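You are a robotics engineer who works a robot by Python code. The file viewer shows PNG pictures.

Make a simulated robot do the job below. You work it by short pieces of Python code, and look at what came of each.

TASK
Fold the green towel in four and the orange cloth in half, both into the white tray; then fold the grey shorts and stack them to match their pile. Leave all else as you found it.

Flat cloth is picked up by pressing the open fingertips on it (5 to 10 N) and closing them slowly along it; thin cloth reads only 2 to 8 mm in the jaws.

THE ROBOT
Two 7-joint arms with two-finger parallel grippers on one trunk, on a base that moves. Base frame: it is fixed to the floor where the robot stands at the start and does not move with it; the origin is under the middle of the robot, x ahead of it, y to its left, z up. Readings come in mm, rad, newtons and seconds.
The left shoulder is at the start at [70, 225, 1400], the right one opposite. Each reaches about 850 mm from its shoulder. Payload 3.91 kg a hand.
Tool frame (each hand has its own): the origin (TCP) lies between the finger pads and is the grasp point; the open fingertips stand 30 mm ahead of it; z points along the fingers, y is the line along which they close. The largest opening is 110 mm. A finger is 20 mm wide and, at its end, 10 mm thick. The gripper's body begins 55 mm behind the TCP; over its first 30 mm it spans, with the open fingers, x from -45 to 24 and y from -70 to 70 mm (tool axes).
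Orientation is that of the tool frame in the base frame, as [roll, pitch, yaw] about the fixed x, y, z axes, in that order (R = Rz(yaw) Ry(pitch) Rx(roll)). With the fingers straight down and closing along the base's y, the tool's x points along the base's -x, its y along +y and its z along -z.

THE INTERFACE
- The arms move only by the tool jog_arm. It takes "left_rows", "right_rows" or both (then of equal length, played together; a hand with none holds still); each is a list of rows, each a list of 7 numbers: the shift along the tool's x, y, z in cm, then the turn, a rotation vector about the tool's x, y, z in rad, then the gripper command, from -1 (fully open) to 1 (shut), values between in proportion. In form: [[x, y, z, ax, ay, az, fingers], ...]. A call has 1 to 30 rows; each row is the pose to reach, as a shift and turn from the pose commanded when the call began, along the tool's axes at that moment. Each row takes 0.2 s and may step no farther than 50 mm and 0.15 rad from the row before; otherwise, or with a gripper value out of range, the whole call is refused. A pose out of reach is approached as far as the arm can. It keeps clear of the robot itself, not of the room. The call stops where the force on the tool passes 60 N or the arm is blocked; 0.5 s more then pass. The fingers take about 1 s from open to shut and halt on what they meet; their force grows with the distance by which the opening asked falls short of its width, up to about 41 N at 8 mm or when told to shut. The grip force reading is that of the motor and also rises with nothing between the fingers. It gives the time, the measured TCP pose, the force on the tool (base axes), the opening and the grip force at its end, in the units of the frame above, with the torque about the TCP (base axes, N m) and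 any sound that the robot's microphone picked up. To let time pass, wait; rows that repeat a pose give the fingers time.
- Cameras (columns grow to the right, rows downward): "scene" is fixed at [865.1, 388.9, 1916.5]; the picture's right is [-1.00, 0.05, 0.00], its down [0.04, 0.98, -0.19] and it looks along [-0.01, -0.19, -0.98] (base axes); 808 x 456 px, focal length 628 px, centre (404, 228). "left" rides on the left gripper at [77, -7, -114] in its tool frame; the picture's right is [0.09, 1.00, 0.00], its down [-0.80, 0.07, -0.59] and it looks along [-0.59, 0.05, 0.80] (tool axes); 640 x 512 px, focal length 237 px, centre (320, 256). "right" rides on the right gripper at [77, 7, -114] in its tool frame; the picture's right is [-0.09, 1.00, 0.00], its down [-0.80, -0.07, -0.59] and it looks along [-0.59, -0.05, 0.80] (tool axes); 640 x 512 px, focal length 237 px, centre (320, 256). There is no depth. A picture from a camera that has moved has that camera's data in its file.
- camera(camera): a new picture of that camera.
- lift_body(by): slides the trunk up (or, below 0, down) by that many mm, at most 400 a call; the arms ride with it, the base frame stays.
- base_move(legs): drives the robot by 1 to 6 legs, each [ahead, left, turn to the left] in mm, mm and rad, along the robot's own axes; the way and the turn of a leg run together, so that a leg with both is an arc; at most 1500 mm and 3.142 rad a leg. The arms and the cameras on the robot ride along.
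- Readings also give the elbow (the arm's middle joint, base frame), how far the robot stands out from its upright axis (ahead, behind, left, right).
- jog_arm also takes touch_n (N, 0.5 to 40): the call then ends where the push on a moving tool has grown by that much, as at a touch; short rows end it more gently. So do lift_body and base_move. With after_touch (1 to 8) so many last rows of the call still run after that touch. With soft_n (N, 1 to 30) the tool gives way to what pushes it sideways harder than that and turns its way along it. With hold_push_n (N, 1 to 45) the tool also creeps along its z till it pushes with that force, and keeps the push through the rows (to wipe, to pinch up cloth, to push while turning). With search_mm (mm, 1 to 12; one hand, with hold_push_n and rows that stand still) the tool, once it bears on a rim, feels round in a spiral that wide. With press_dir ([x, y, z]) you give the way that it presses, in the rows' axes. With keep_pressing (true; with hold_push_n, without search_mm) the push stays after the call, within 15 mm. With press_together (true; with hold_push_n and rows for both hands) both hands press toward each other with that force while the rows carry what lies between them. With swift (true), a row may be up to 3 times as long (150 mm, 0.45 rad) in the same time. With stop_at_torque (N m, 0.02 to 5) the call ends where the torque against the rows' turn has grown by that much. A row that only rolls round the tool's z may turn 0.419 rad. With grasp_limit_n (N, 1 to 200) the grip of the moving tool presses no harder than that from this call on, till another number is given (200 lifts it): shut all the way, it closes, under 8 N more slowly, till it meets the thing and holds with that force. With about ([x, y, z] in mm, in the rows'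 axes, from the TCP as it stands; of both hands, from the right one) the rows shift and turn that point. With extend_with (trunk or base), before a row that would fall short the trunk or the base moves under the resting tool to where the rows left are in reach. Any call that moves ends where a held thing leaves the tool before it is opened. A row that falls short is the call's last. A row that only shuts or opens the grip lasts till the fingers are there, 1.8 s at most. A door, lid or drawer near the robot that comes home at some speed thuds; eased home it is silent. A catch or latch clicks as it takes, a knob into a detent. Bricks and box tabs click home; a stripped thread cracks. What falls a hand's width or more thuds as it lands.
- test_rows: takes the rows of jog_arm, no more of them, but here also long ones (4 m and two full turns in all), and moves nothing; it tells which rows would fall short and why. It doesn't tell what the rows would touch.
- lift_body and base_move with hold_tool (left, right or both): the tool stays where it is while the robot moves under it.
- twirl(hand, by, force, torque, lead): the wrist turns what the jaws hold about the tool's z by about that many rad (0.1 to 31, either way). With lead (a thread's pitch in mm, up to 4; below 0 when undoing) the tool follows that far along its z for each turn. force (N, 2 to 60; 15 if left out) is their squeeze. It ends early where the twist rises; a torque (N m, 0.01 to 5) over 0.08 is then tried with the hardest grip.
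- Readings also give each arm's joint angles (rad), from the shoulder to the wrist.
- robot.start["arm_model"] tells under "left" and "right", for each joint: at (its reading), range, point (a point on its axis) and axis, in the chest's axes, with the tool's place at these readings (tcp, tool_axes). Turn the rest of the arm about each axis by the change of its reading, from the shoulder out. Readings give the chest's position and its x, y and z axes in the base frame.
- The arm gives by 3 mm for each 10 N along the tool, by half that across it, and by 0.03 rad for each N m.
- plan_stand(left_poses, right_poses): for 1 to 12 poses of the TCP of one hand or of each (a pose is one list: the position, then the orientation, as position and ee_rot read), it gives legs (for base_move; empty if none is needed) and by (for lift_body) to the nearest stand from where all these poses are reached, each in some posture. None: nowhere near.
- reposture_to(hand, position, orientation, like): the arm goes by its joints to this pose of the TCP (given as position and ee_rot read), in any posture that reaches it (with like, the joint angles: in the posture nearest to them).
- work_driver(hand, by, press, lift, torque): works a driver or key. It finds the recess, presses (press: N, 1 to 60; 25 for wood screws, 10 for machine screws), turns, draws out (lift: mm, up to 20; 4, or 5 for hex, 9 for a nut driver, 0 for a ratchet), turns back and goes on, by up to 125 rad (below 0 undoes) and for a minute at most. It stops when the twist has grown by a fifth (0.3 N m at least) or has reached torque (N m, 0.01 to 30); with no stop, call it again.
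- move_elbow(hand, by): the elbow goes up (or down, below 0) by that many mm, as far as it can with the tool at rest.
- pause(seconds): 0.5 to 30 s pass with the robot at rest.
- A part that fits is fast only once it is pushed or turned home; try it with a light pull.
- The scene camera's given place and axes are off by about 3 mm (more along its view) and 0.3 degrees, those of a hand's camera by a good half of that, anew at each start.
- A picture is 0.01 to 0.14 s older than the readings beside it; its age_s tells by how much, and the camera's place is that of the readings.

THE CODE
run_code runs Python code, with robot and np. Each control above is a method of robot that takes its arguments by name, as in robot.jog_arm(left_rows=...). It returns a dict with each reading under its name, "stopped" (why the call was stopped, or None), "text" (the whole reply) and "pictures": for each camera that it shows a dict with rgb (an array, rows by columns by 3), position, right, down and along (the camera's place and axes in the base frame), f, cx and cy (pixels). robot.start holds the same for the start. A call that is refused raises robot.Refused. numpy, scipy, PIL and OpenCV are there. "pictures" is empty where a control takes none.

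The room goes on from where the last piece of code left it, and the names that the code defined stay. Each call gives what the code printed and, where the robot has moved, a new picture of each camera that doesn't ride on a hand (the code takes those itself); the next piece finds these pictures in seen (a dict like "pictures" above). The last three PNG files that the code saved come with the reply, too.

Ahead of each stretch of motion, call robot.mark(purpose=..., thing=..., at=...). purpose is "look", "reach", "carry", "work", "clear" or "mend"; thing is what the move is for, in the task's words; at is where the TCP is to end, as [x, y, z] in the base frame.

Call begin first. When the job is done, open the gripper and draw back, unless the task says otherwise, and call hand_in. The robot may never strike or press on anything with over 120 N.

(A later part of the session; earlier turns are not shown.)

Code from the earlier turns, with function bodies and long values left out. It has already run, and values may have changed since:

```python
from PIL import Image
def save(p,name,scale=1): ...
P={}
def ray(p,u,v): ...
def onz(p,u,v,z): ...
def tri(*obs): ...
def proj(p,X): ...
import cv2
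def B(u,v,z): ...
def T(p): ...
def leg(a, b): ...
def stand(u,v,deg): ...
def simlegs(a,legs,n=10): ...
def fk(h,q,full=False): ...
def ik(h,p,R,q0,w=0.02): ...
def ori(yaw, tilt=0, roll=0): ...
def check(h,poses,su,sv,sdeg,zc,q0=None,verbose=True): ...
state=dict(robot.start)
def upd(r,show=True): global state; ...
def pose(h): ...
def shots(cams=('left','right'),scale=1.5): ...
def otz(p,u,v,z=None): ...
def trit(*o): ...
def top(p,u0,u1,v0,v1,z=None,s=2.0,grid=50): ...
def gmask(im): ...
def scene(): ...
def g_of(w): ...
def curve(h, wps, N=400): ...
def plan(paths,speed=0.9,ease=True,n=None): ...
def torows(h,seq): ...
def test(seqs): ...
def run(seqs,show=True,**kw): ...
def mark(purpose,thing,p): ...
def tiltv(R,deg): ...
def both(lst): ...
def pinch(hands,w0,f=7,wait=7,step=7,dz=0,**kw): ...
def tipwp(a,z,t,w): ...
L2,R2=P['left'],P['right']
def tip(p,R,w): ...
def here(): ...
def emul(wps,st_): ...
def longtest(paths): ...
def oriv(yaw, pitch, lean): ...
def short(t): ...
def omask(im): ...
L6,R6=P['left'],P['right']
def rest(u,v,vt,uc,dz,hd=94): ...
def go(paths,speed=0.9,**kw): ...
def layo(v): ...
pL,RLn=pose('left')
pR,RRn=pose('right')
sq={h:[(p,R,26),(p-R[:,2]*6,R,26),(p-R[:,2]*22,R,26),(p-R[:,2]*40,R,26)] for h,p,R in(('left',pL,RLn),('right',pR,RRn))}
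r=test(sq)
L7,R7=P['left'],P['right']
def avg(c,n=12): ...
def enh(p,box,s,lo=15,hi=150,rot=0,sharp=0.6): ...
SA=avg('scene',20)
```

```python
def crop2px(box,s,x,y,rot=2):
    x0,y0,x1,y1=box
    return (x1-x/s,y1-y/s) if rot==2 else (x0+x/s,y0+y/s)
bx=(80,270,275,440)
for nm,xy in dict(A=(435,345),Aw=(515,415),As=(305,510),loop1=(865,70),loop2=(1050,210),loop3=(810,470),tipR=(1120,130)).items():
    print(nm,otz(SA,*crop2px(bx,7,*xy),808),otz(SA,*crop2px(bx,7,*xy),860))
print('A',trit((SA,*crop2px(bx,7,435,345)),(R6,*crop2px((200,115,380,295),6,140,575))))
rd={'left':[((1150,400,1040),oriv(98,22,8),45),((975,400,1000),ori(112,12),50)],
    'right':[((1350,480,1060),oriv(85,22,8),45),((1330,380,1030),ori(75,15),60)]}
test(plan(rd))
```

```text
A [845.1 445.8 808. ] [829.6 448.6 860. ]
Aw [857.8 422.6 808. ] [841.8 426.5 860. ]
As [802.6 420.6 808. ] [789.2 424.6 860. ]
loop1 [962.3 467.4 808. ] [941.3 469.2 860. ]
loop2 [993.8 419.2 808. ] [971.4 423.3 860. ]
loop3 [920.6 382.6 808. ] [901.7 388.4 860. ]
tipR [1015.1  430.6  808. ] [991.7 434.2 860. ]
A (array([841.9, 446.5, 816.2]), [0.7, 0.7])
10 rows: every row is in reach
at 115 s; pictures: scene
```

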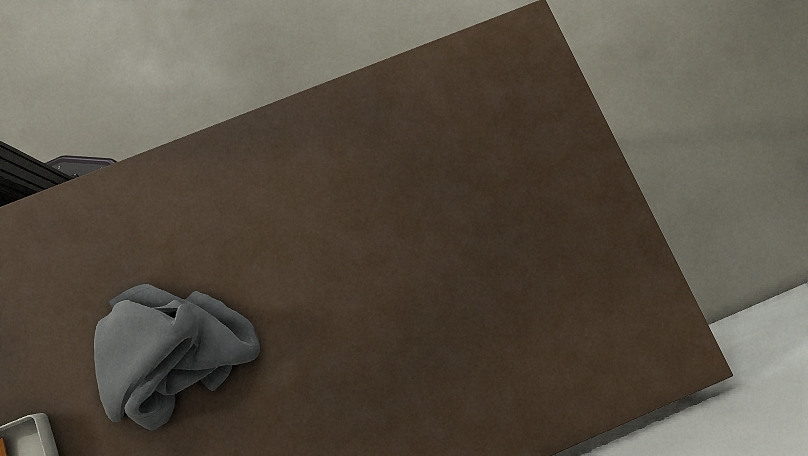

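```python
mark('reach','grey shorts',(842,440,840))
upd(robot.base_move(legs=[leg(state['robot x, y, heading'],stand(860,-110,92))]))
L8=avg('left',8);R8=avg('right',8)
Image.fromarray(enh(L8,(0,0,640,300),2.4,lo=10,hi=140,rot=2)).save('c.png')
Image.fromarray(enh(R8,(0,0,640,300),2.4,lo=10,hi=140,rot=2)).save('d.png')
```

```text
t=117.8 stopped=None base uv=[ 863.6 -113. ] 91.6 chest z=1440
   left [ 975.8  394.6 1058.3] fingers [-0.3   0.45 -0.84] fwd [0.18 0.89 0.41] w 25.7 gf 0.0 F [-2.9  0.9  1.7] q [ 0.69 -0.21 -1.2   1.17 -0.02 -1.69  0.99]
   right [ 981.7  571.6 1058.3] fingers [-0.29  0.45 -0.85] fwd [0.18 0.89 0.41] w 26.5 gf 0.0 F [-1.2 -2.3 -0.1] q [ 0.81  0.42 -0.69  1.11 -0.95 -0.61  1.65]
left frame diff 0.8460886637369792
right frame diff 2.864630126953125
at 118 s; pictures: scene, c.png, d.png
```

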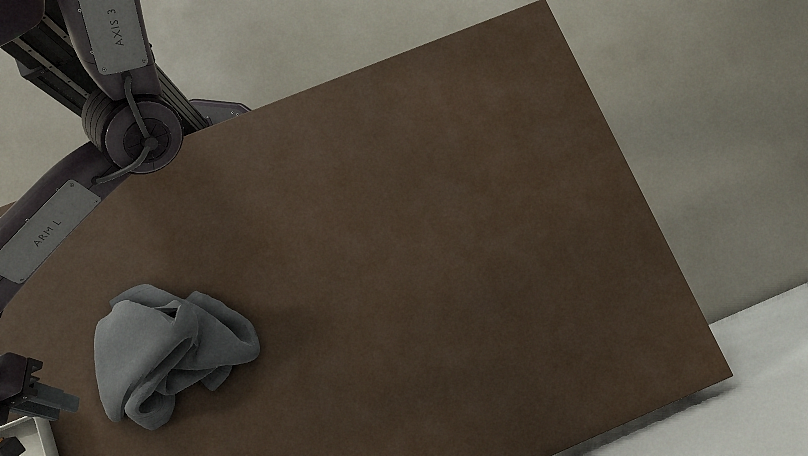

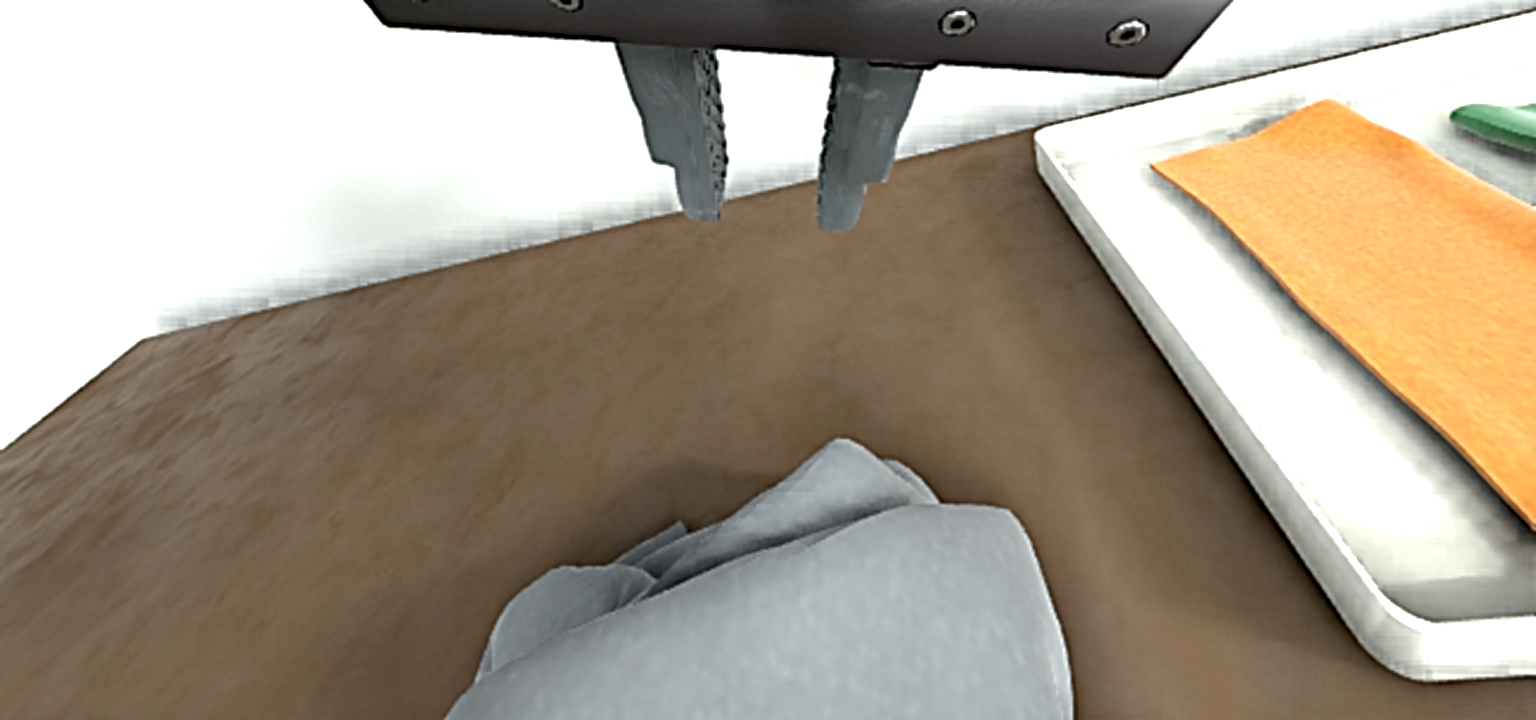

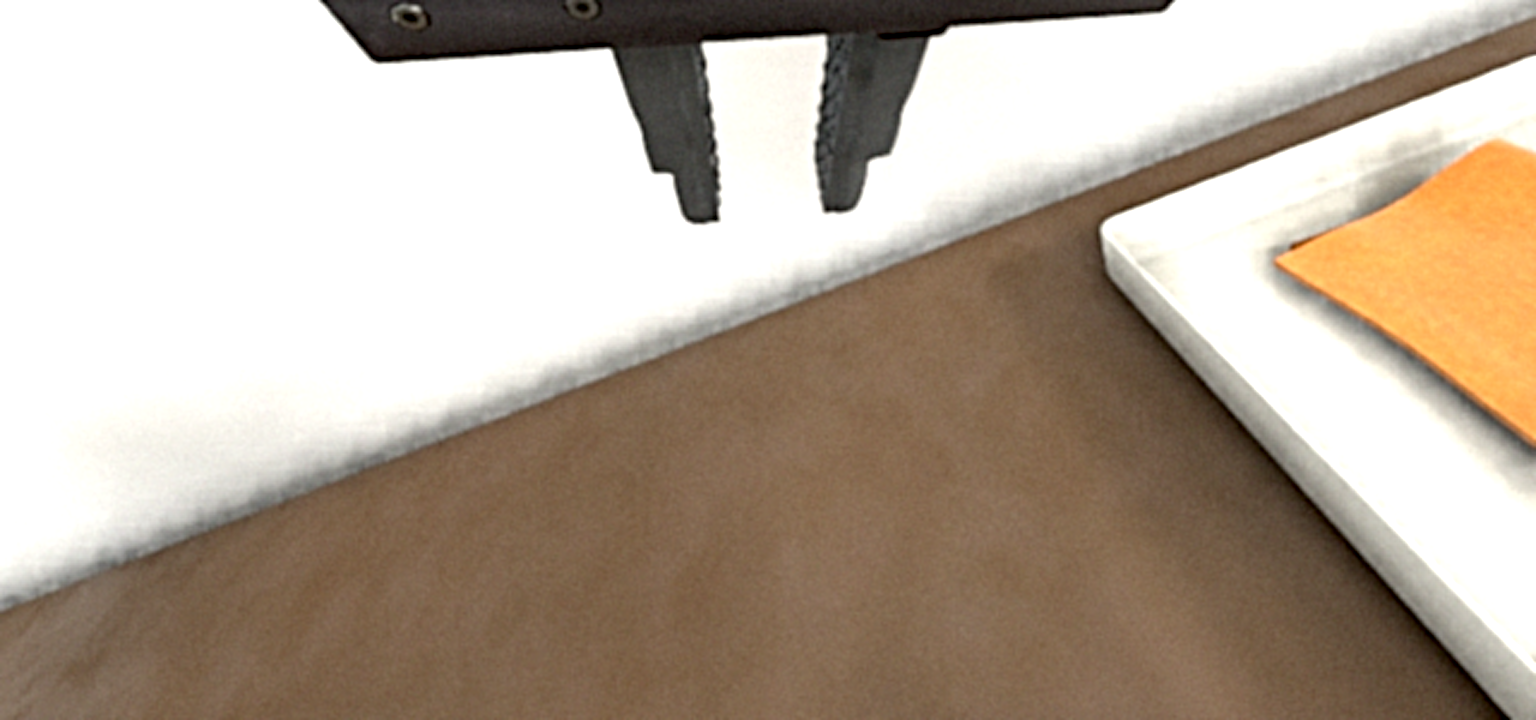

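```python
rd={'left':[((900,410,1030),oriv(50,14,18),40),((850,440,1000),oriv(-10,0,14),45),((838,445,965),ori(-60),45)],
    'right':[((1040,520,1060),oriv(84,22,12),40),((1080,460,1050),oriv(78,18,6),50),((1100,420,1040),ori(75,15),60)]}
r=test(plan(rd))
if 'every row' in r['text']:
    mark('reach','grey shorts',rd['left'][-1][0]); go(rd)
    L9=avg('left',8);R9=avg('right',8)
    Image.fromarray(enh(L9,(120,0,560,290),3.4,lo=10,hi=150,rot=0)).save('c.png')
    Image.fromarray(enh(R9,(300,0,640,300),3.4,lo=10,hi=150,rot=2)).save('d.png')
```

```text
21 rows: every row is in reach
21 rows: every row is in reach
t=122.8 stopped=None base uv=[ 863.6 -113. ] 91.6 chest z=1440
   left [838.6 445.9 964.9] fingers [-0. -0. -1.] fwd [ 0.5  -0.87  0.  ] w 43.3 gf 0.0 F [-0.9 -1.5  0.8] q [ 0.87 -0.08 -0.71  0.61 -1.21 -1.06 -0.93]
   right [1100.5  419.4 1039.8] fingers [ 0.07  0.25 -0.97] fwd [0.25 0.93 0.26] w 59.7 gf 0.0 F [-1.2 -1.   1.5] q [ 0.74  0.79 -0.87  1.6  -1.4  -0.75  2.35]
  >> ["left joints allow a turn about the tool's z of: [3.142, -2.793]", "right joints allow a turn about the tool's z of: [0.698, -5.585]"]
left frame diff 6.532484944661459
right frame diff 12.119723510742187
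at 123 s; pictures: scene, c.png, d.png
```

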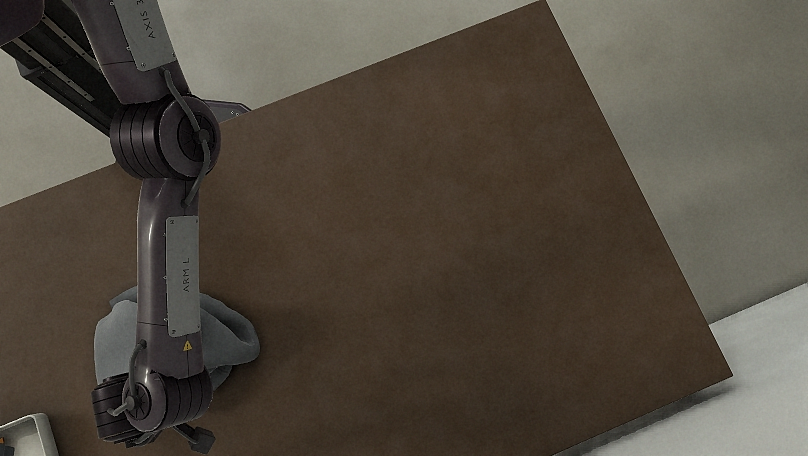

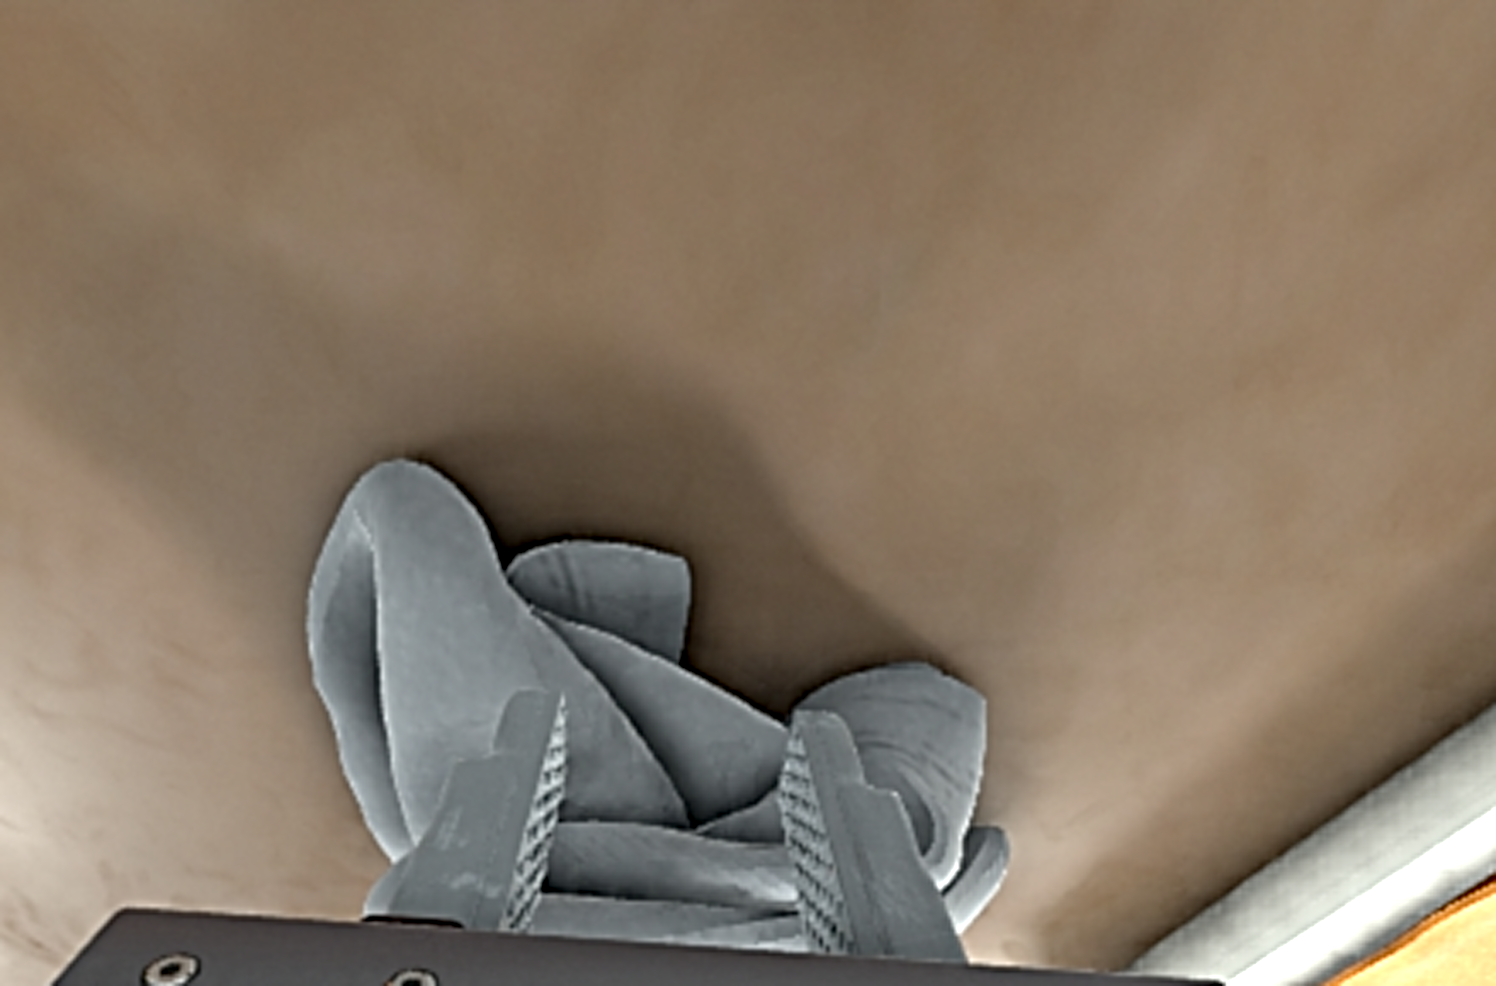

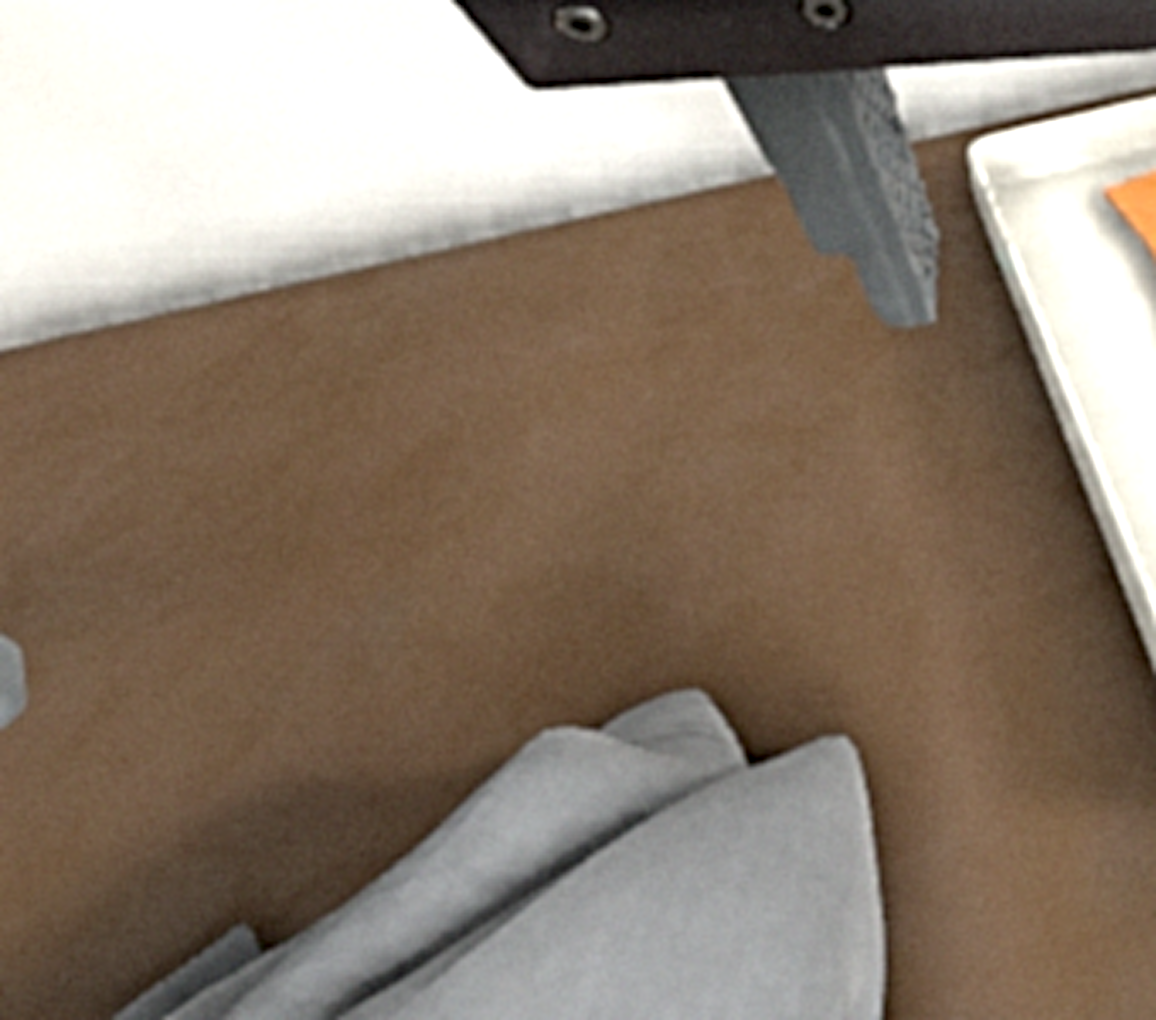

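```python
L9=avg('left',10);R9=avg('right',10)
bxl=(245,135,365,230)
Image.fromarray(enh(L9,bxl,12,lo=20,hi=110,rot=0)).save('c.png')
bl=(120,0,560,290)
for nm,a,b in[('A',(688,562),(435,345)),('Aw',(681,662),(515,415)),('As',(507,575),(305,510))]:
    print(nm,trit((L9,*crop2px(bl,3.4,*a,rot=0)),(SA,*crop2px(bx,7,*b))),otz(L9,*crop2px(bl,3.4,*a,rot=0),810))
print('A',trit((L9,*crop2px(bl,3.4,688,562,rot=0)),(R9,*crop2px((300,0,640,300),3.4,246,925))))
print('A',trit((L9,*crop2px(bl,3.4,688,562,rot=0)),(L8,*crop2px((0,0,640,300),2.4,682,521))))
pp=dict(L9);pp['rgb']=(np.clip((L9['rgb']-10)/130,0,1)**0.8*255).astype('u1')
Image.fromarray(top(pp,740,940,340,520,z=812,s=6,grid=20)).save('t.png')
```

```text
left frame diff 5.158900960286458
right frame diff 13.172400919596354
A (array([841.5, 447.8, 811.5]), [3.0, 3.0]) [839.3 449.4 810. ]
Aw (array([854.6, 423.3, 818.9]), [0.2, 0.2]) [856.8 420.3 810. ]
As (array([793.4, 423.5, 842.4]), [0.4, 0.4]) [793. 412. 810.]
A (array([840.2, 449.9, 808.1]), [1.1, 1.1])
A (array([840.6, 449.6, 807.2]), [1.2, 1.2])
at 123 s; pictures: c.png, t.png
```

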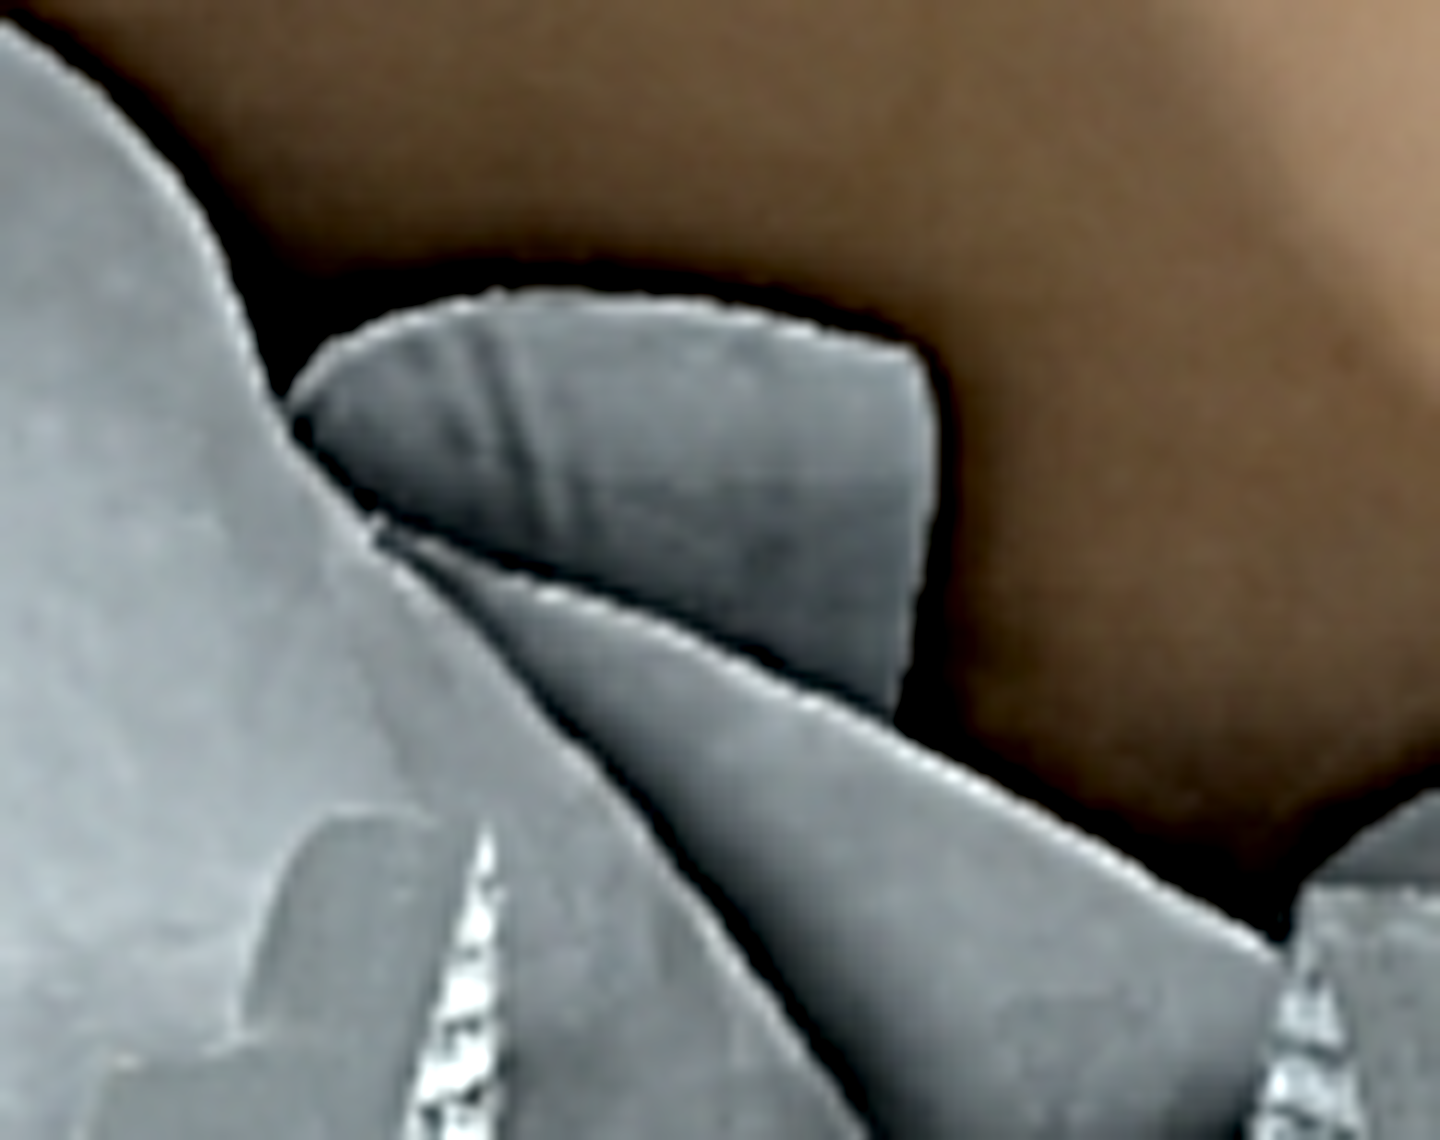

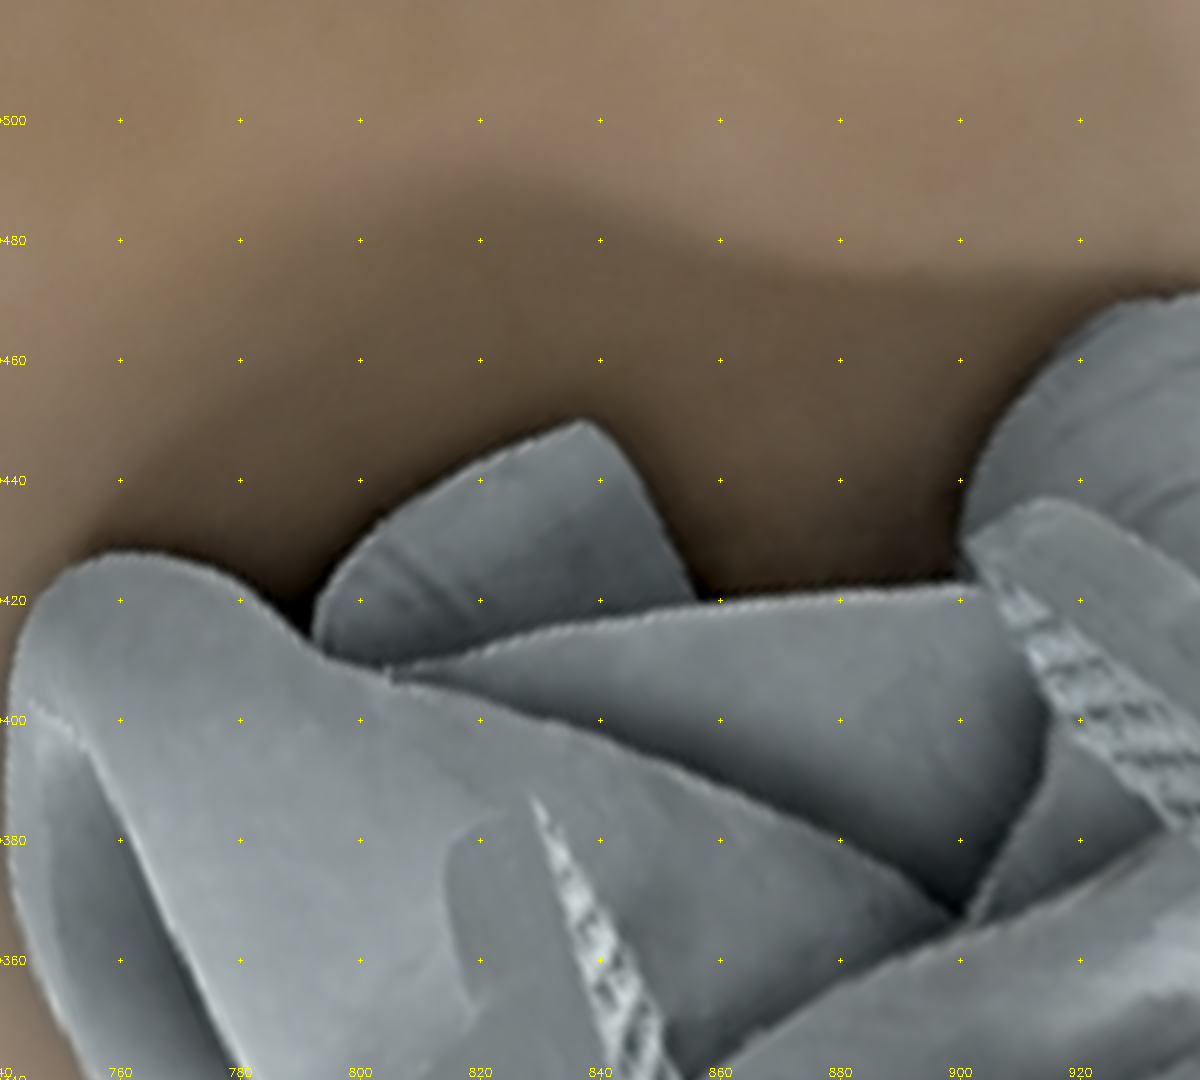

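```python
mark('reach','grey shorts',(838,445,858))
upd(robot.lift_body(by=-107))
L10=avg('left',6)
Image.fromarray(enh(L10,(120,60,520,290),3.6,lo=10,hi=130,rot=0)).save('c.png')
pp=dict(L10);pp['rgb']=(np.clip((L10['rgb']-10)/130,0,1)**0.8*255).astype('u1')
Image.fromarray(top(pp,740,940,360,520,z=809,s=6,grid=20)).save('t.png')
```

```text
t=124.6 stopped=None base uv=[ 863.6 -113. ] 91.6 chest z=1332
   left [839.  445.5 859. ] fingers [-0. -0. -1.] fwd [ 0.5  -0.87  0.  ] w 43.3 gf 0.1 F [-1.2 -0.5  0.7] q [ 0.88 -0.08 -0.71  0.61 -1.22 -1.06 -0.93]
   right [1100.9  418.9  934. ] fingers [ 0.07  0.25 -0.97] fwd [0.25 0.93 0.26] w 59.7 gf 0.0 F [-1.  -0.6  1.3] q [ 0.75  0.79 -0.87  1.6  -1.41 -0.75  2.36]
left frame diff 1.0045796712239583
at 125 s; pictures: scene, c.png, t.png
```

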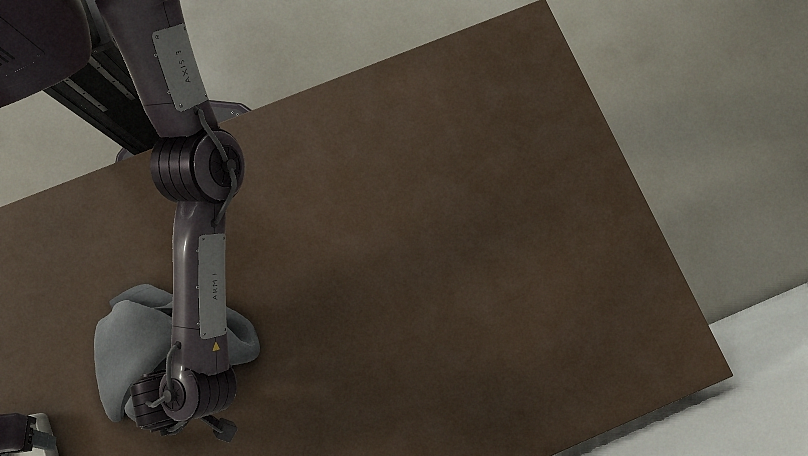

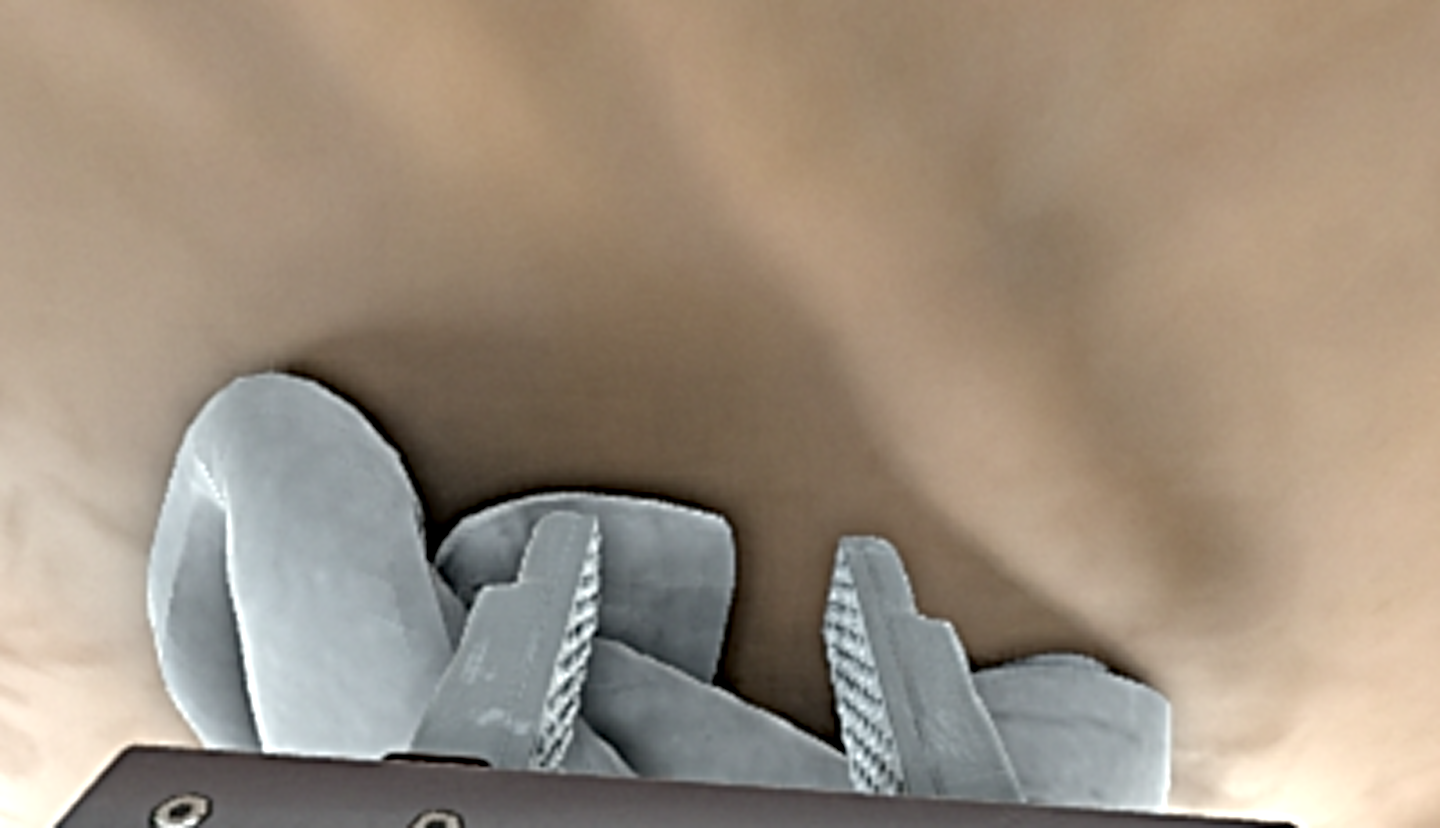

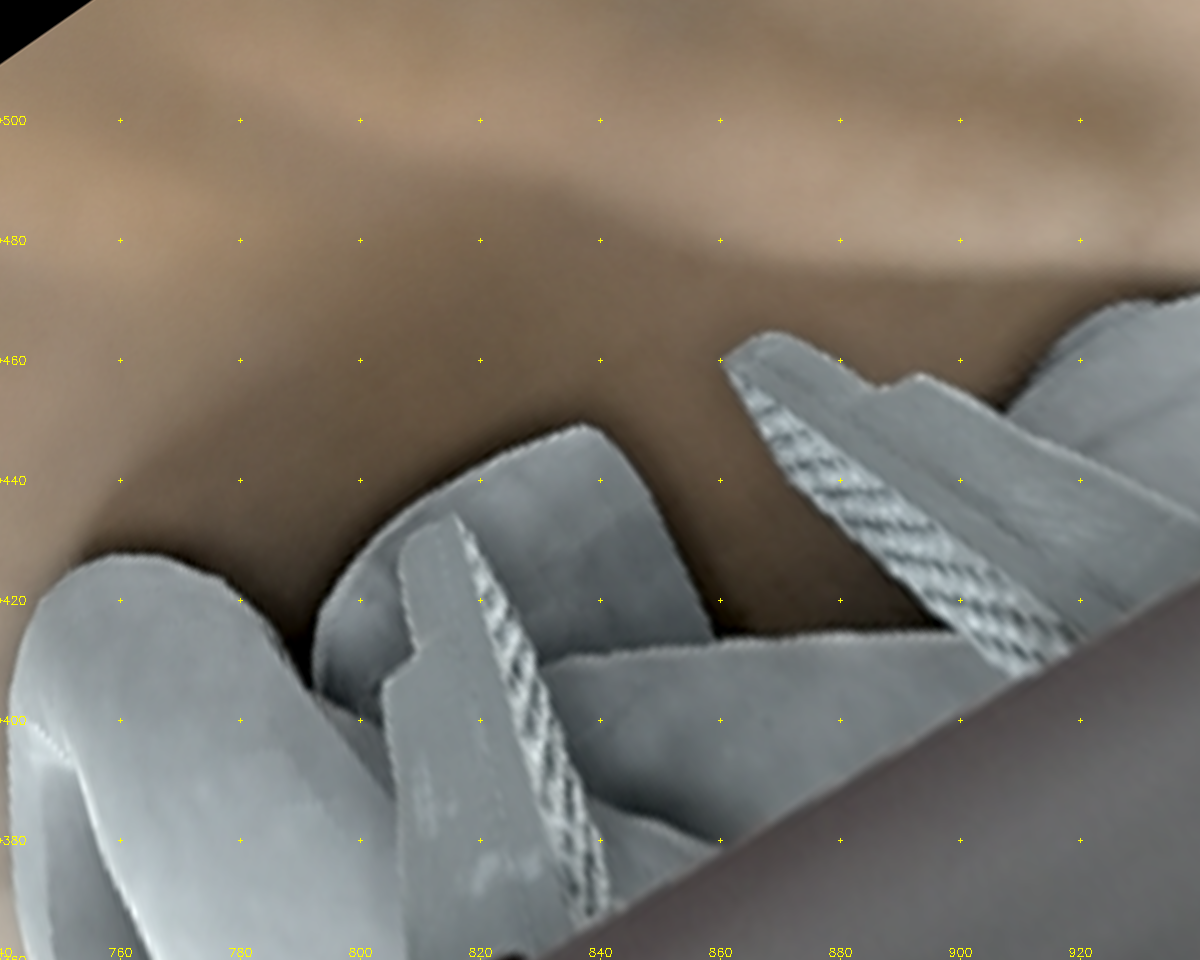

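```python
RA=ori(-60)
mark('reach','grey shorts',(835,434,836))
run({'left':[((836.5,440,850),RA,48),((834.5,434,845),RA,48)]},show=False)
pinch(['left'],48,f=8,wait=5,step=9)
L11=avg('left',4)
Image.fromarray(enh(L11,(120,60,520,290),3.6,lo=10,hi=130,rot=0)).save('c.png')
```

```text
>> ["left joints allow a turn about the tool's z of: [3.142, -2.793]"]
t=134.2 stopped=None base uv=[ 863.6 -113. ] 91.6 chest z=1332
   left [834.5 434.4 832.2] fingers [-0.  0. -1.] fwd [ 0.5  -0.87 -0.  ] w 3.5 gf 14.9 F [-3.6 -2.5  7.8] q [ 0.83 -0.06 -0.77  0.63 -1.14 -1.02 -0.96]
   right [1100.7  418.8  933. ] fingers [ 0.07  0.25 -0.97] fwd [0.25 0.93 0.26] w 59.7 gf 0.0 F [-0.6 -1.5  1.1] q [ 0.74  0.78 -0.87  1.59 -1.41 -0.75  2.35]
  >> ['left_mean force: [-2.1, -2.8, 6.45]', 'right_mean force: [0.12, -1.4, 0.99]', "left joints allow a turn about the tool's z of: [3.142, -2.618]"]
left frame diff 1.135626220703125
at 134 s; pictures: scene, c.png
```

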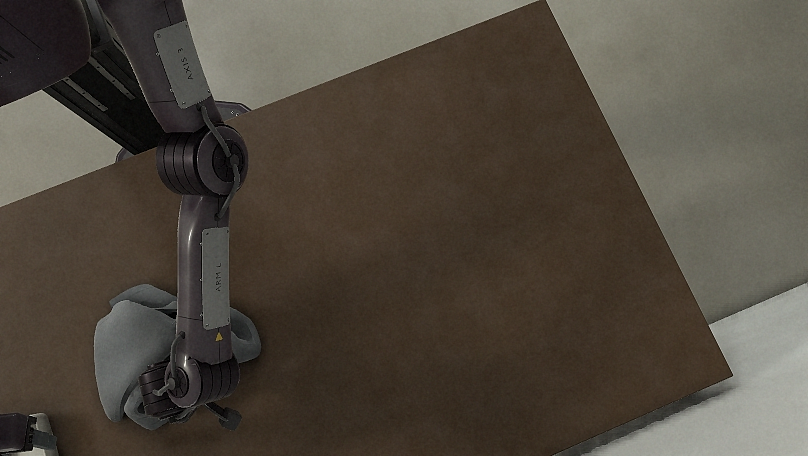

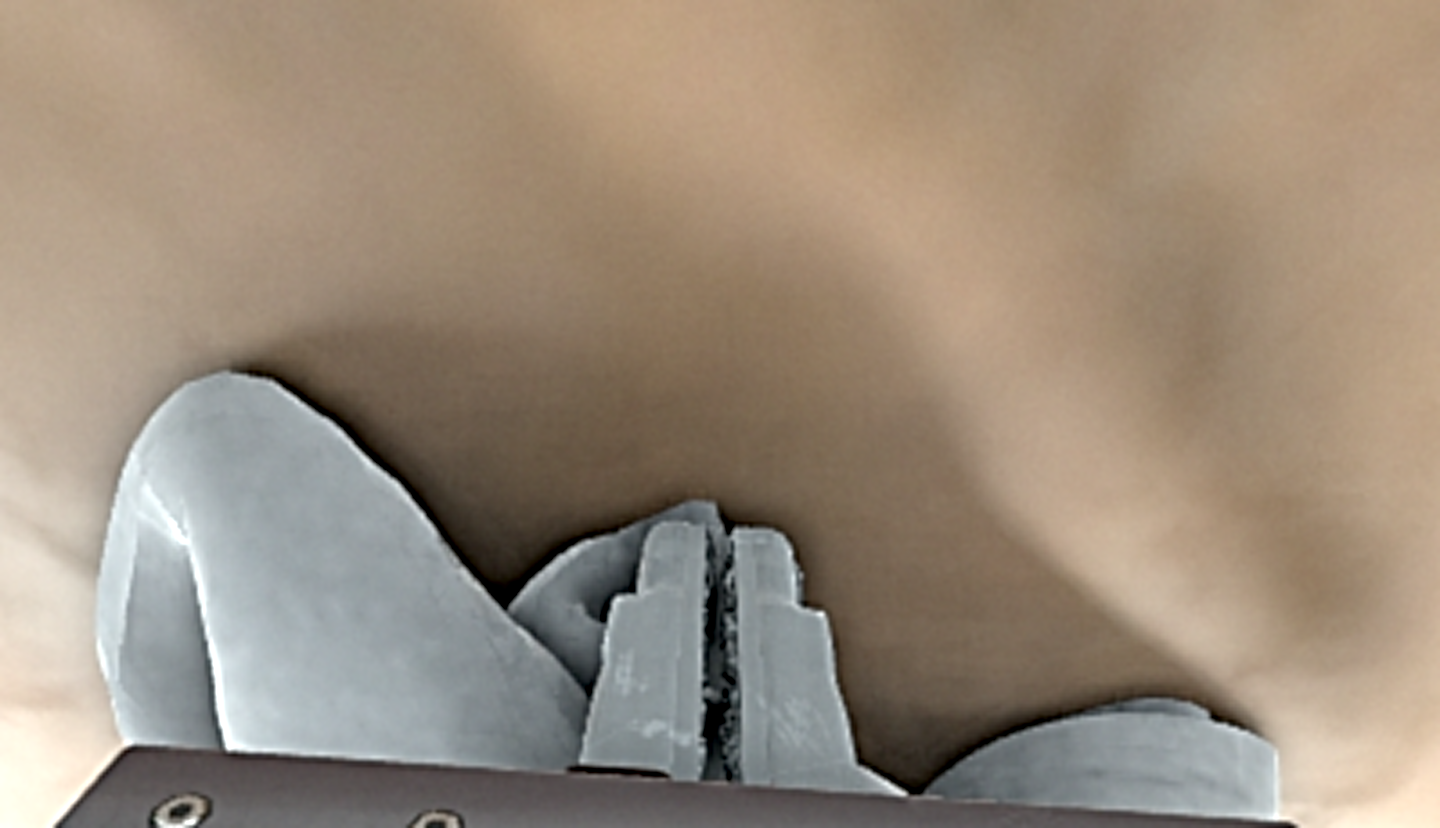

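```python
a=enh(L11,(250,170,390,280),8,lo=10,hi=130,rot=0)
mark('work','grey shorts',(822,452,885))
go({'left':[((831,440,850),RA,0),((822,452,885),RA,0)]},speed=0.35)
L12=avg('left',4)
Image.fromarray(a).save('d.png')
Image.fromarray(enh(L12,(170,100,470,290),5,lo=10,hi=130,rot=0)).save('c.png')
```

```text
5 rows: every row is in reach
t=135.6 stopped=None base uv=[ 863.6 -113. ] 91.6 chest z=1332
   left [821.4 451.9 881.8] fingers [ 0. -0. -1.] fwd [ 0.5  -0.87  0.  ] w 3.1 gf 13.2 F [-0.6  0.9  0.4] q [ 0.9  -0.05 -0.67  0.66 -1.34 -1.07 -0.85]
   right [1100.9  419.2  932.8] fingers [ 0.07  0.25 -0.97] fwd [0.25 0.93 0.26] w 59.7 gf 0.1 F [-0.9 -1.1  1. ] q [ 0.74  0.79 -0.87  1.59 -1.41 -0.75  2.35]
  >> ["left joints allow a turn about the tool's z of: [3.142, -3.491]"]
left frame diff 6.760834757486979
at 136 s; pictures: scene, d.png, c.png
```

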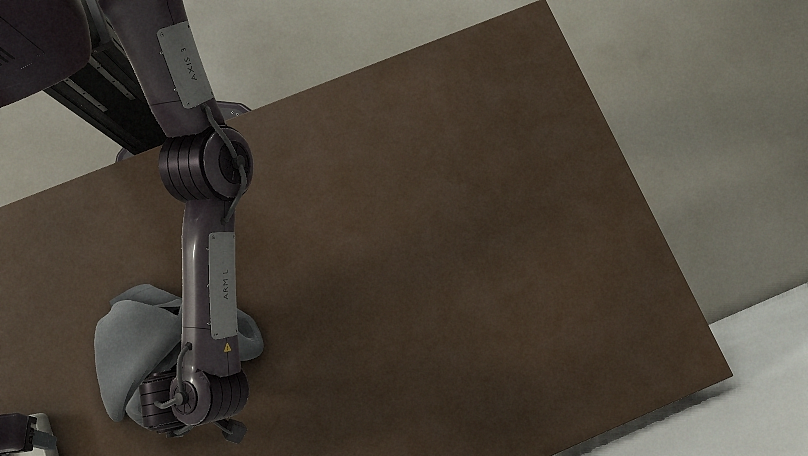

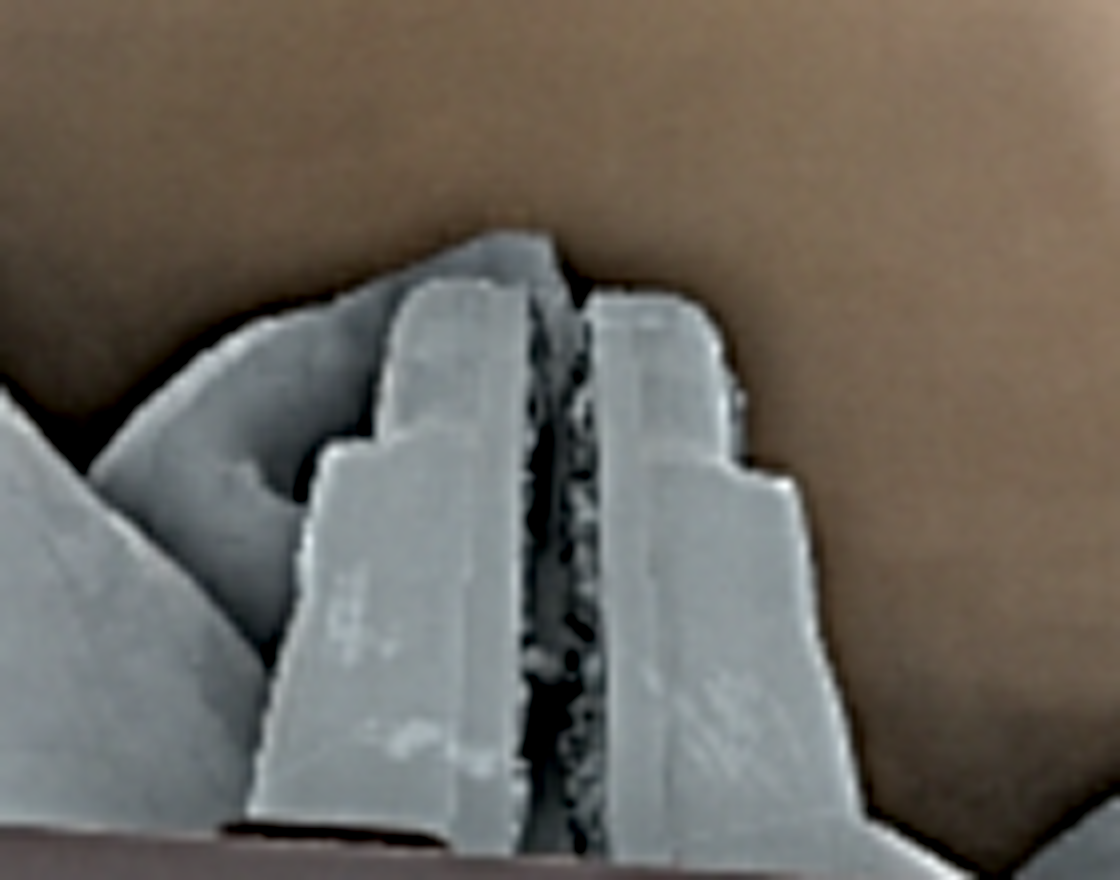

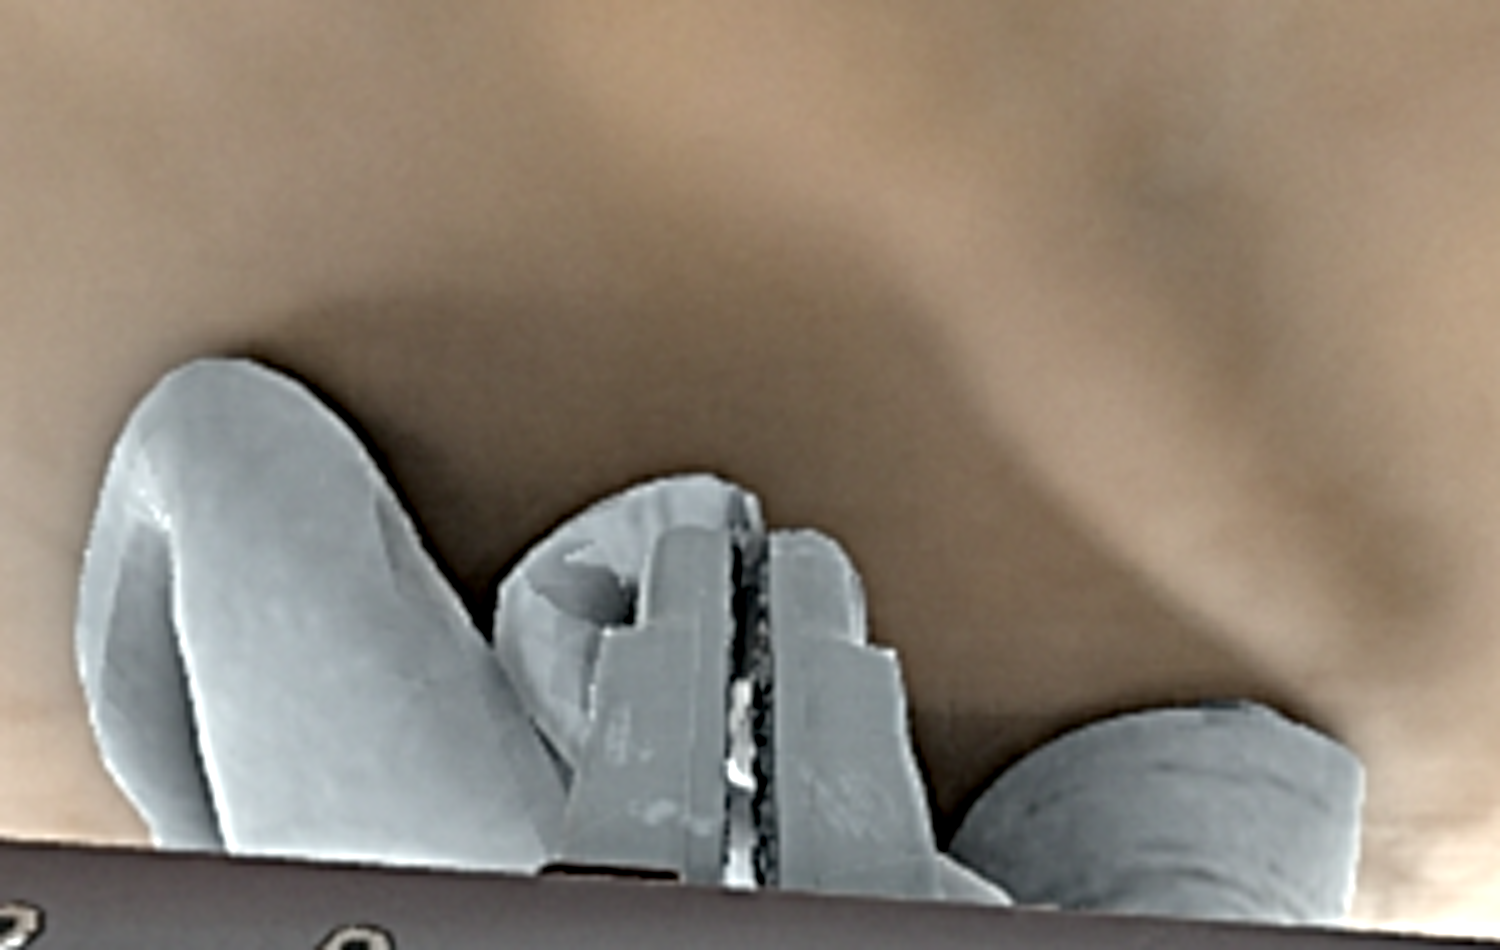

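```python
u0,v0,d0,z0=here()
hang={'left':[((800,440,1110),ori(-40,0,12),0),((770,420,1300),ori(-10,0,42),0),((750,410,1490),ori(0,0,62),0)],
      'right':[((1080,350,1080),ori(90,32),60),((1045,260,1120),ori(112,50),60),((1010,190,1150),ori(130,60),60)]}
print(longtest({h:emul(w,(u0,v0,d0,z0+110)) for h,w in hang.items()}))
```

```text
right hand would fall short: row 3 (row 3: joint 4 at its end (1 is at the shoulder); short by 72.0 mm and 0.314 rad; the last pose is in reach with the trunk moved by 50.0 mm; with extend_with the robot looks for a place from which the rows are in reach)
at 136 s; pictures: scene
```

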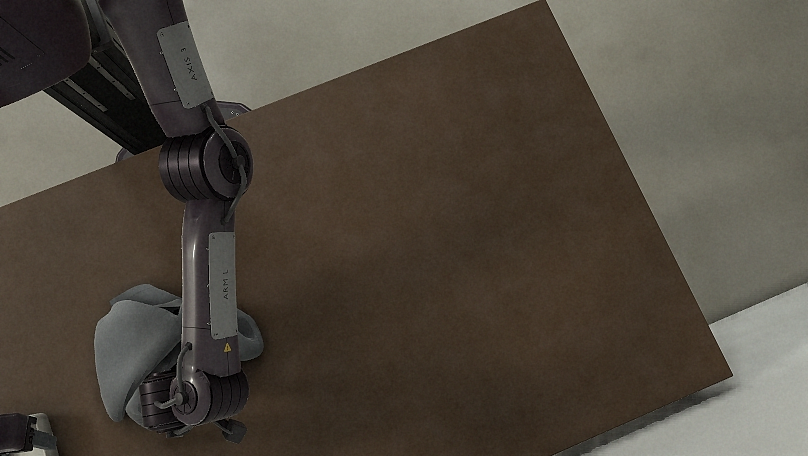

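```python
hang['right']=[((1085,385,1070),ori(95,30),60),((1060,335,1100),ori(122,48),60),((1030,290,1120),ori(148,58),60)]
t=longtest({h:emul(w,(u0,v0,d0,z0+110)) for h,w in hang.items()}); print(t)
if 'every row' in t:
    mark('work','grey shorts',hang['left'][-1][0])
    upd(robot.lift_body(by=110))
    go(hang,speed=0.6)
    S13=avg('scene',6);R13=avg('right',8);L13=avg('left',4)
    Image.fromarray(enh(R13,(60,0,580,300),2.8,lo=10,hi=170,rot=2)).save('c.png')
    Image.fromarray(enh(L13,(0,0,640,512),1.6,lo=10,hi=200,rot=0)).save('d.png')
    Image.fromarray(enh(S13,(0,150,400,456),3.5,lo=10,hi=160,rot=2)).save('e.png')
```

```text
every row is in reach
t=137.7 stopped=None base uv=[ 863.6 -113. ] 91.6 chest z=1443
   left [821.6 451.5 990.8] fingers [ 0. -0. -1.] fwd [ 0.5  -0.87  0.  ] w 3.1 gf 12.8 F [-0.3  0.   0.9] q [ 0.89 -0.05 -0.66  0.66 -1.33 -1.08 -0.86]
   right [1101.2  419.2 1042.2] fingers [ 0.07  0.25 -0.97] fwd [0.25 0.93 0.26] w 59.7 gf 0.1 F [ 0.2 -0.2  0.6] q [ 0.74  0.79 -0.87  1.59 -1.41 -0.75  2.35]
21 rows: every row is in reach
t=144.8 stopped=None base uv=[ 863.6 -113. ] 91.6 chest z=1443
   left [ 749.9  407.8 1490.5] fingers [ 0.    0.88 -0.47] fwd [ 1. -0. -0.] w 3.1 gf 13.3 F [-1.8 -1.7 -0.7] q [ 2.59  0.59 -1.91  2.15 -1.25 -0.25  1.5 ]
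   right [1029.8  290.4 1121. ] fingers [-0.72  0.45 -0.53] fwd [-0.45  0.28  0.85] w 59.7 gf 0.0 F [ 1.6 -1.7 -0.2] q [ 0.33  1.55 -1.06  2.23 -0.08  0.1   0.95]
  >> ["left joints allow a turn about the tool's z of: [4.538, -1.571]", "right joints allow a turn about the tool's z of: [1.92, -3.84]"]
scene frame diff 3.473353996583869
right frame diff 11.053744506835937
left frame diff 7.981482950846354
at 147 s; pictures: scene, c.png, d.png, e.png
```

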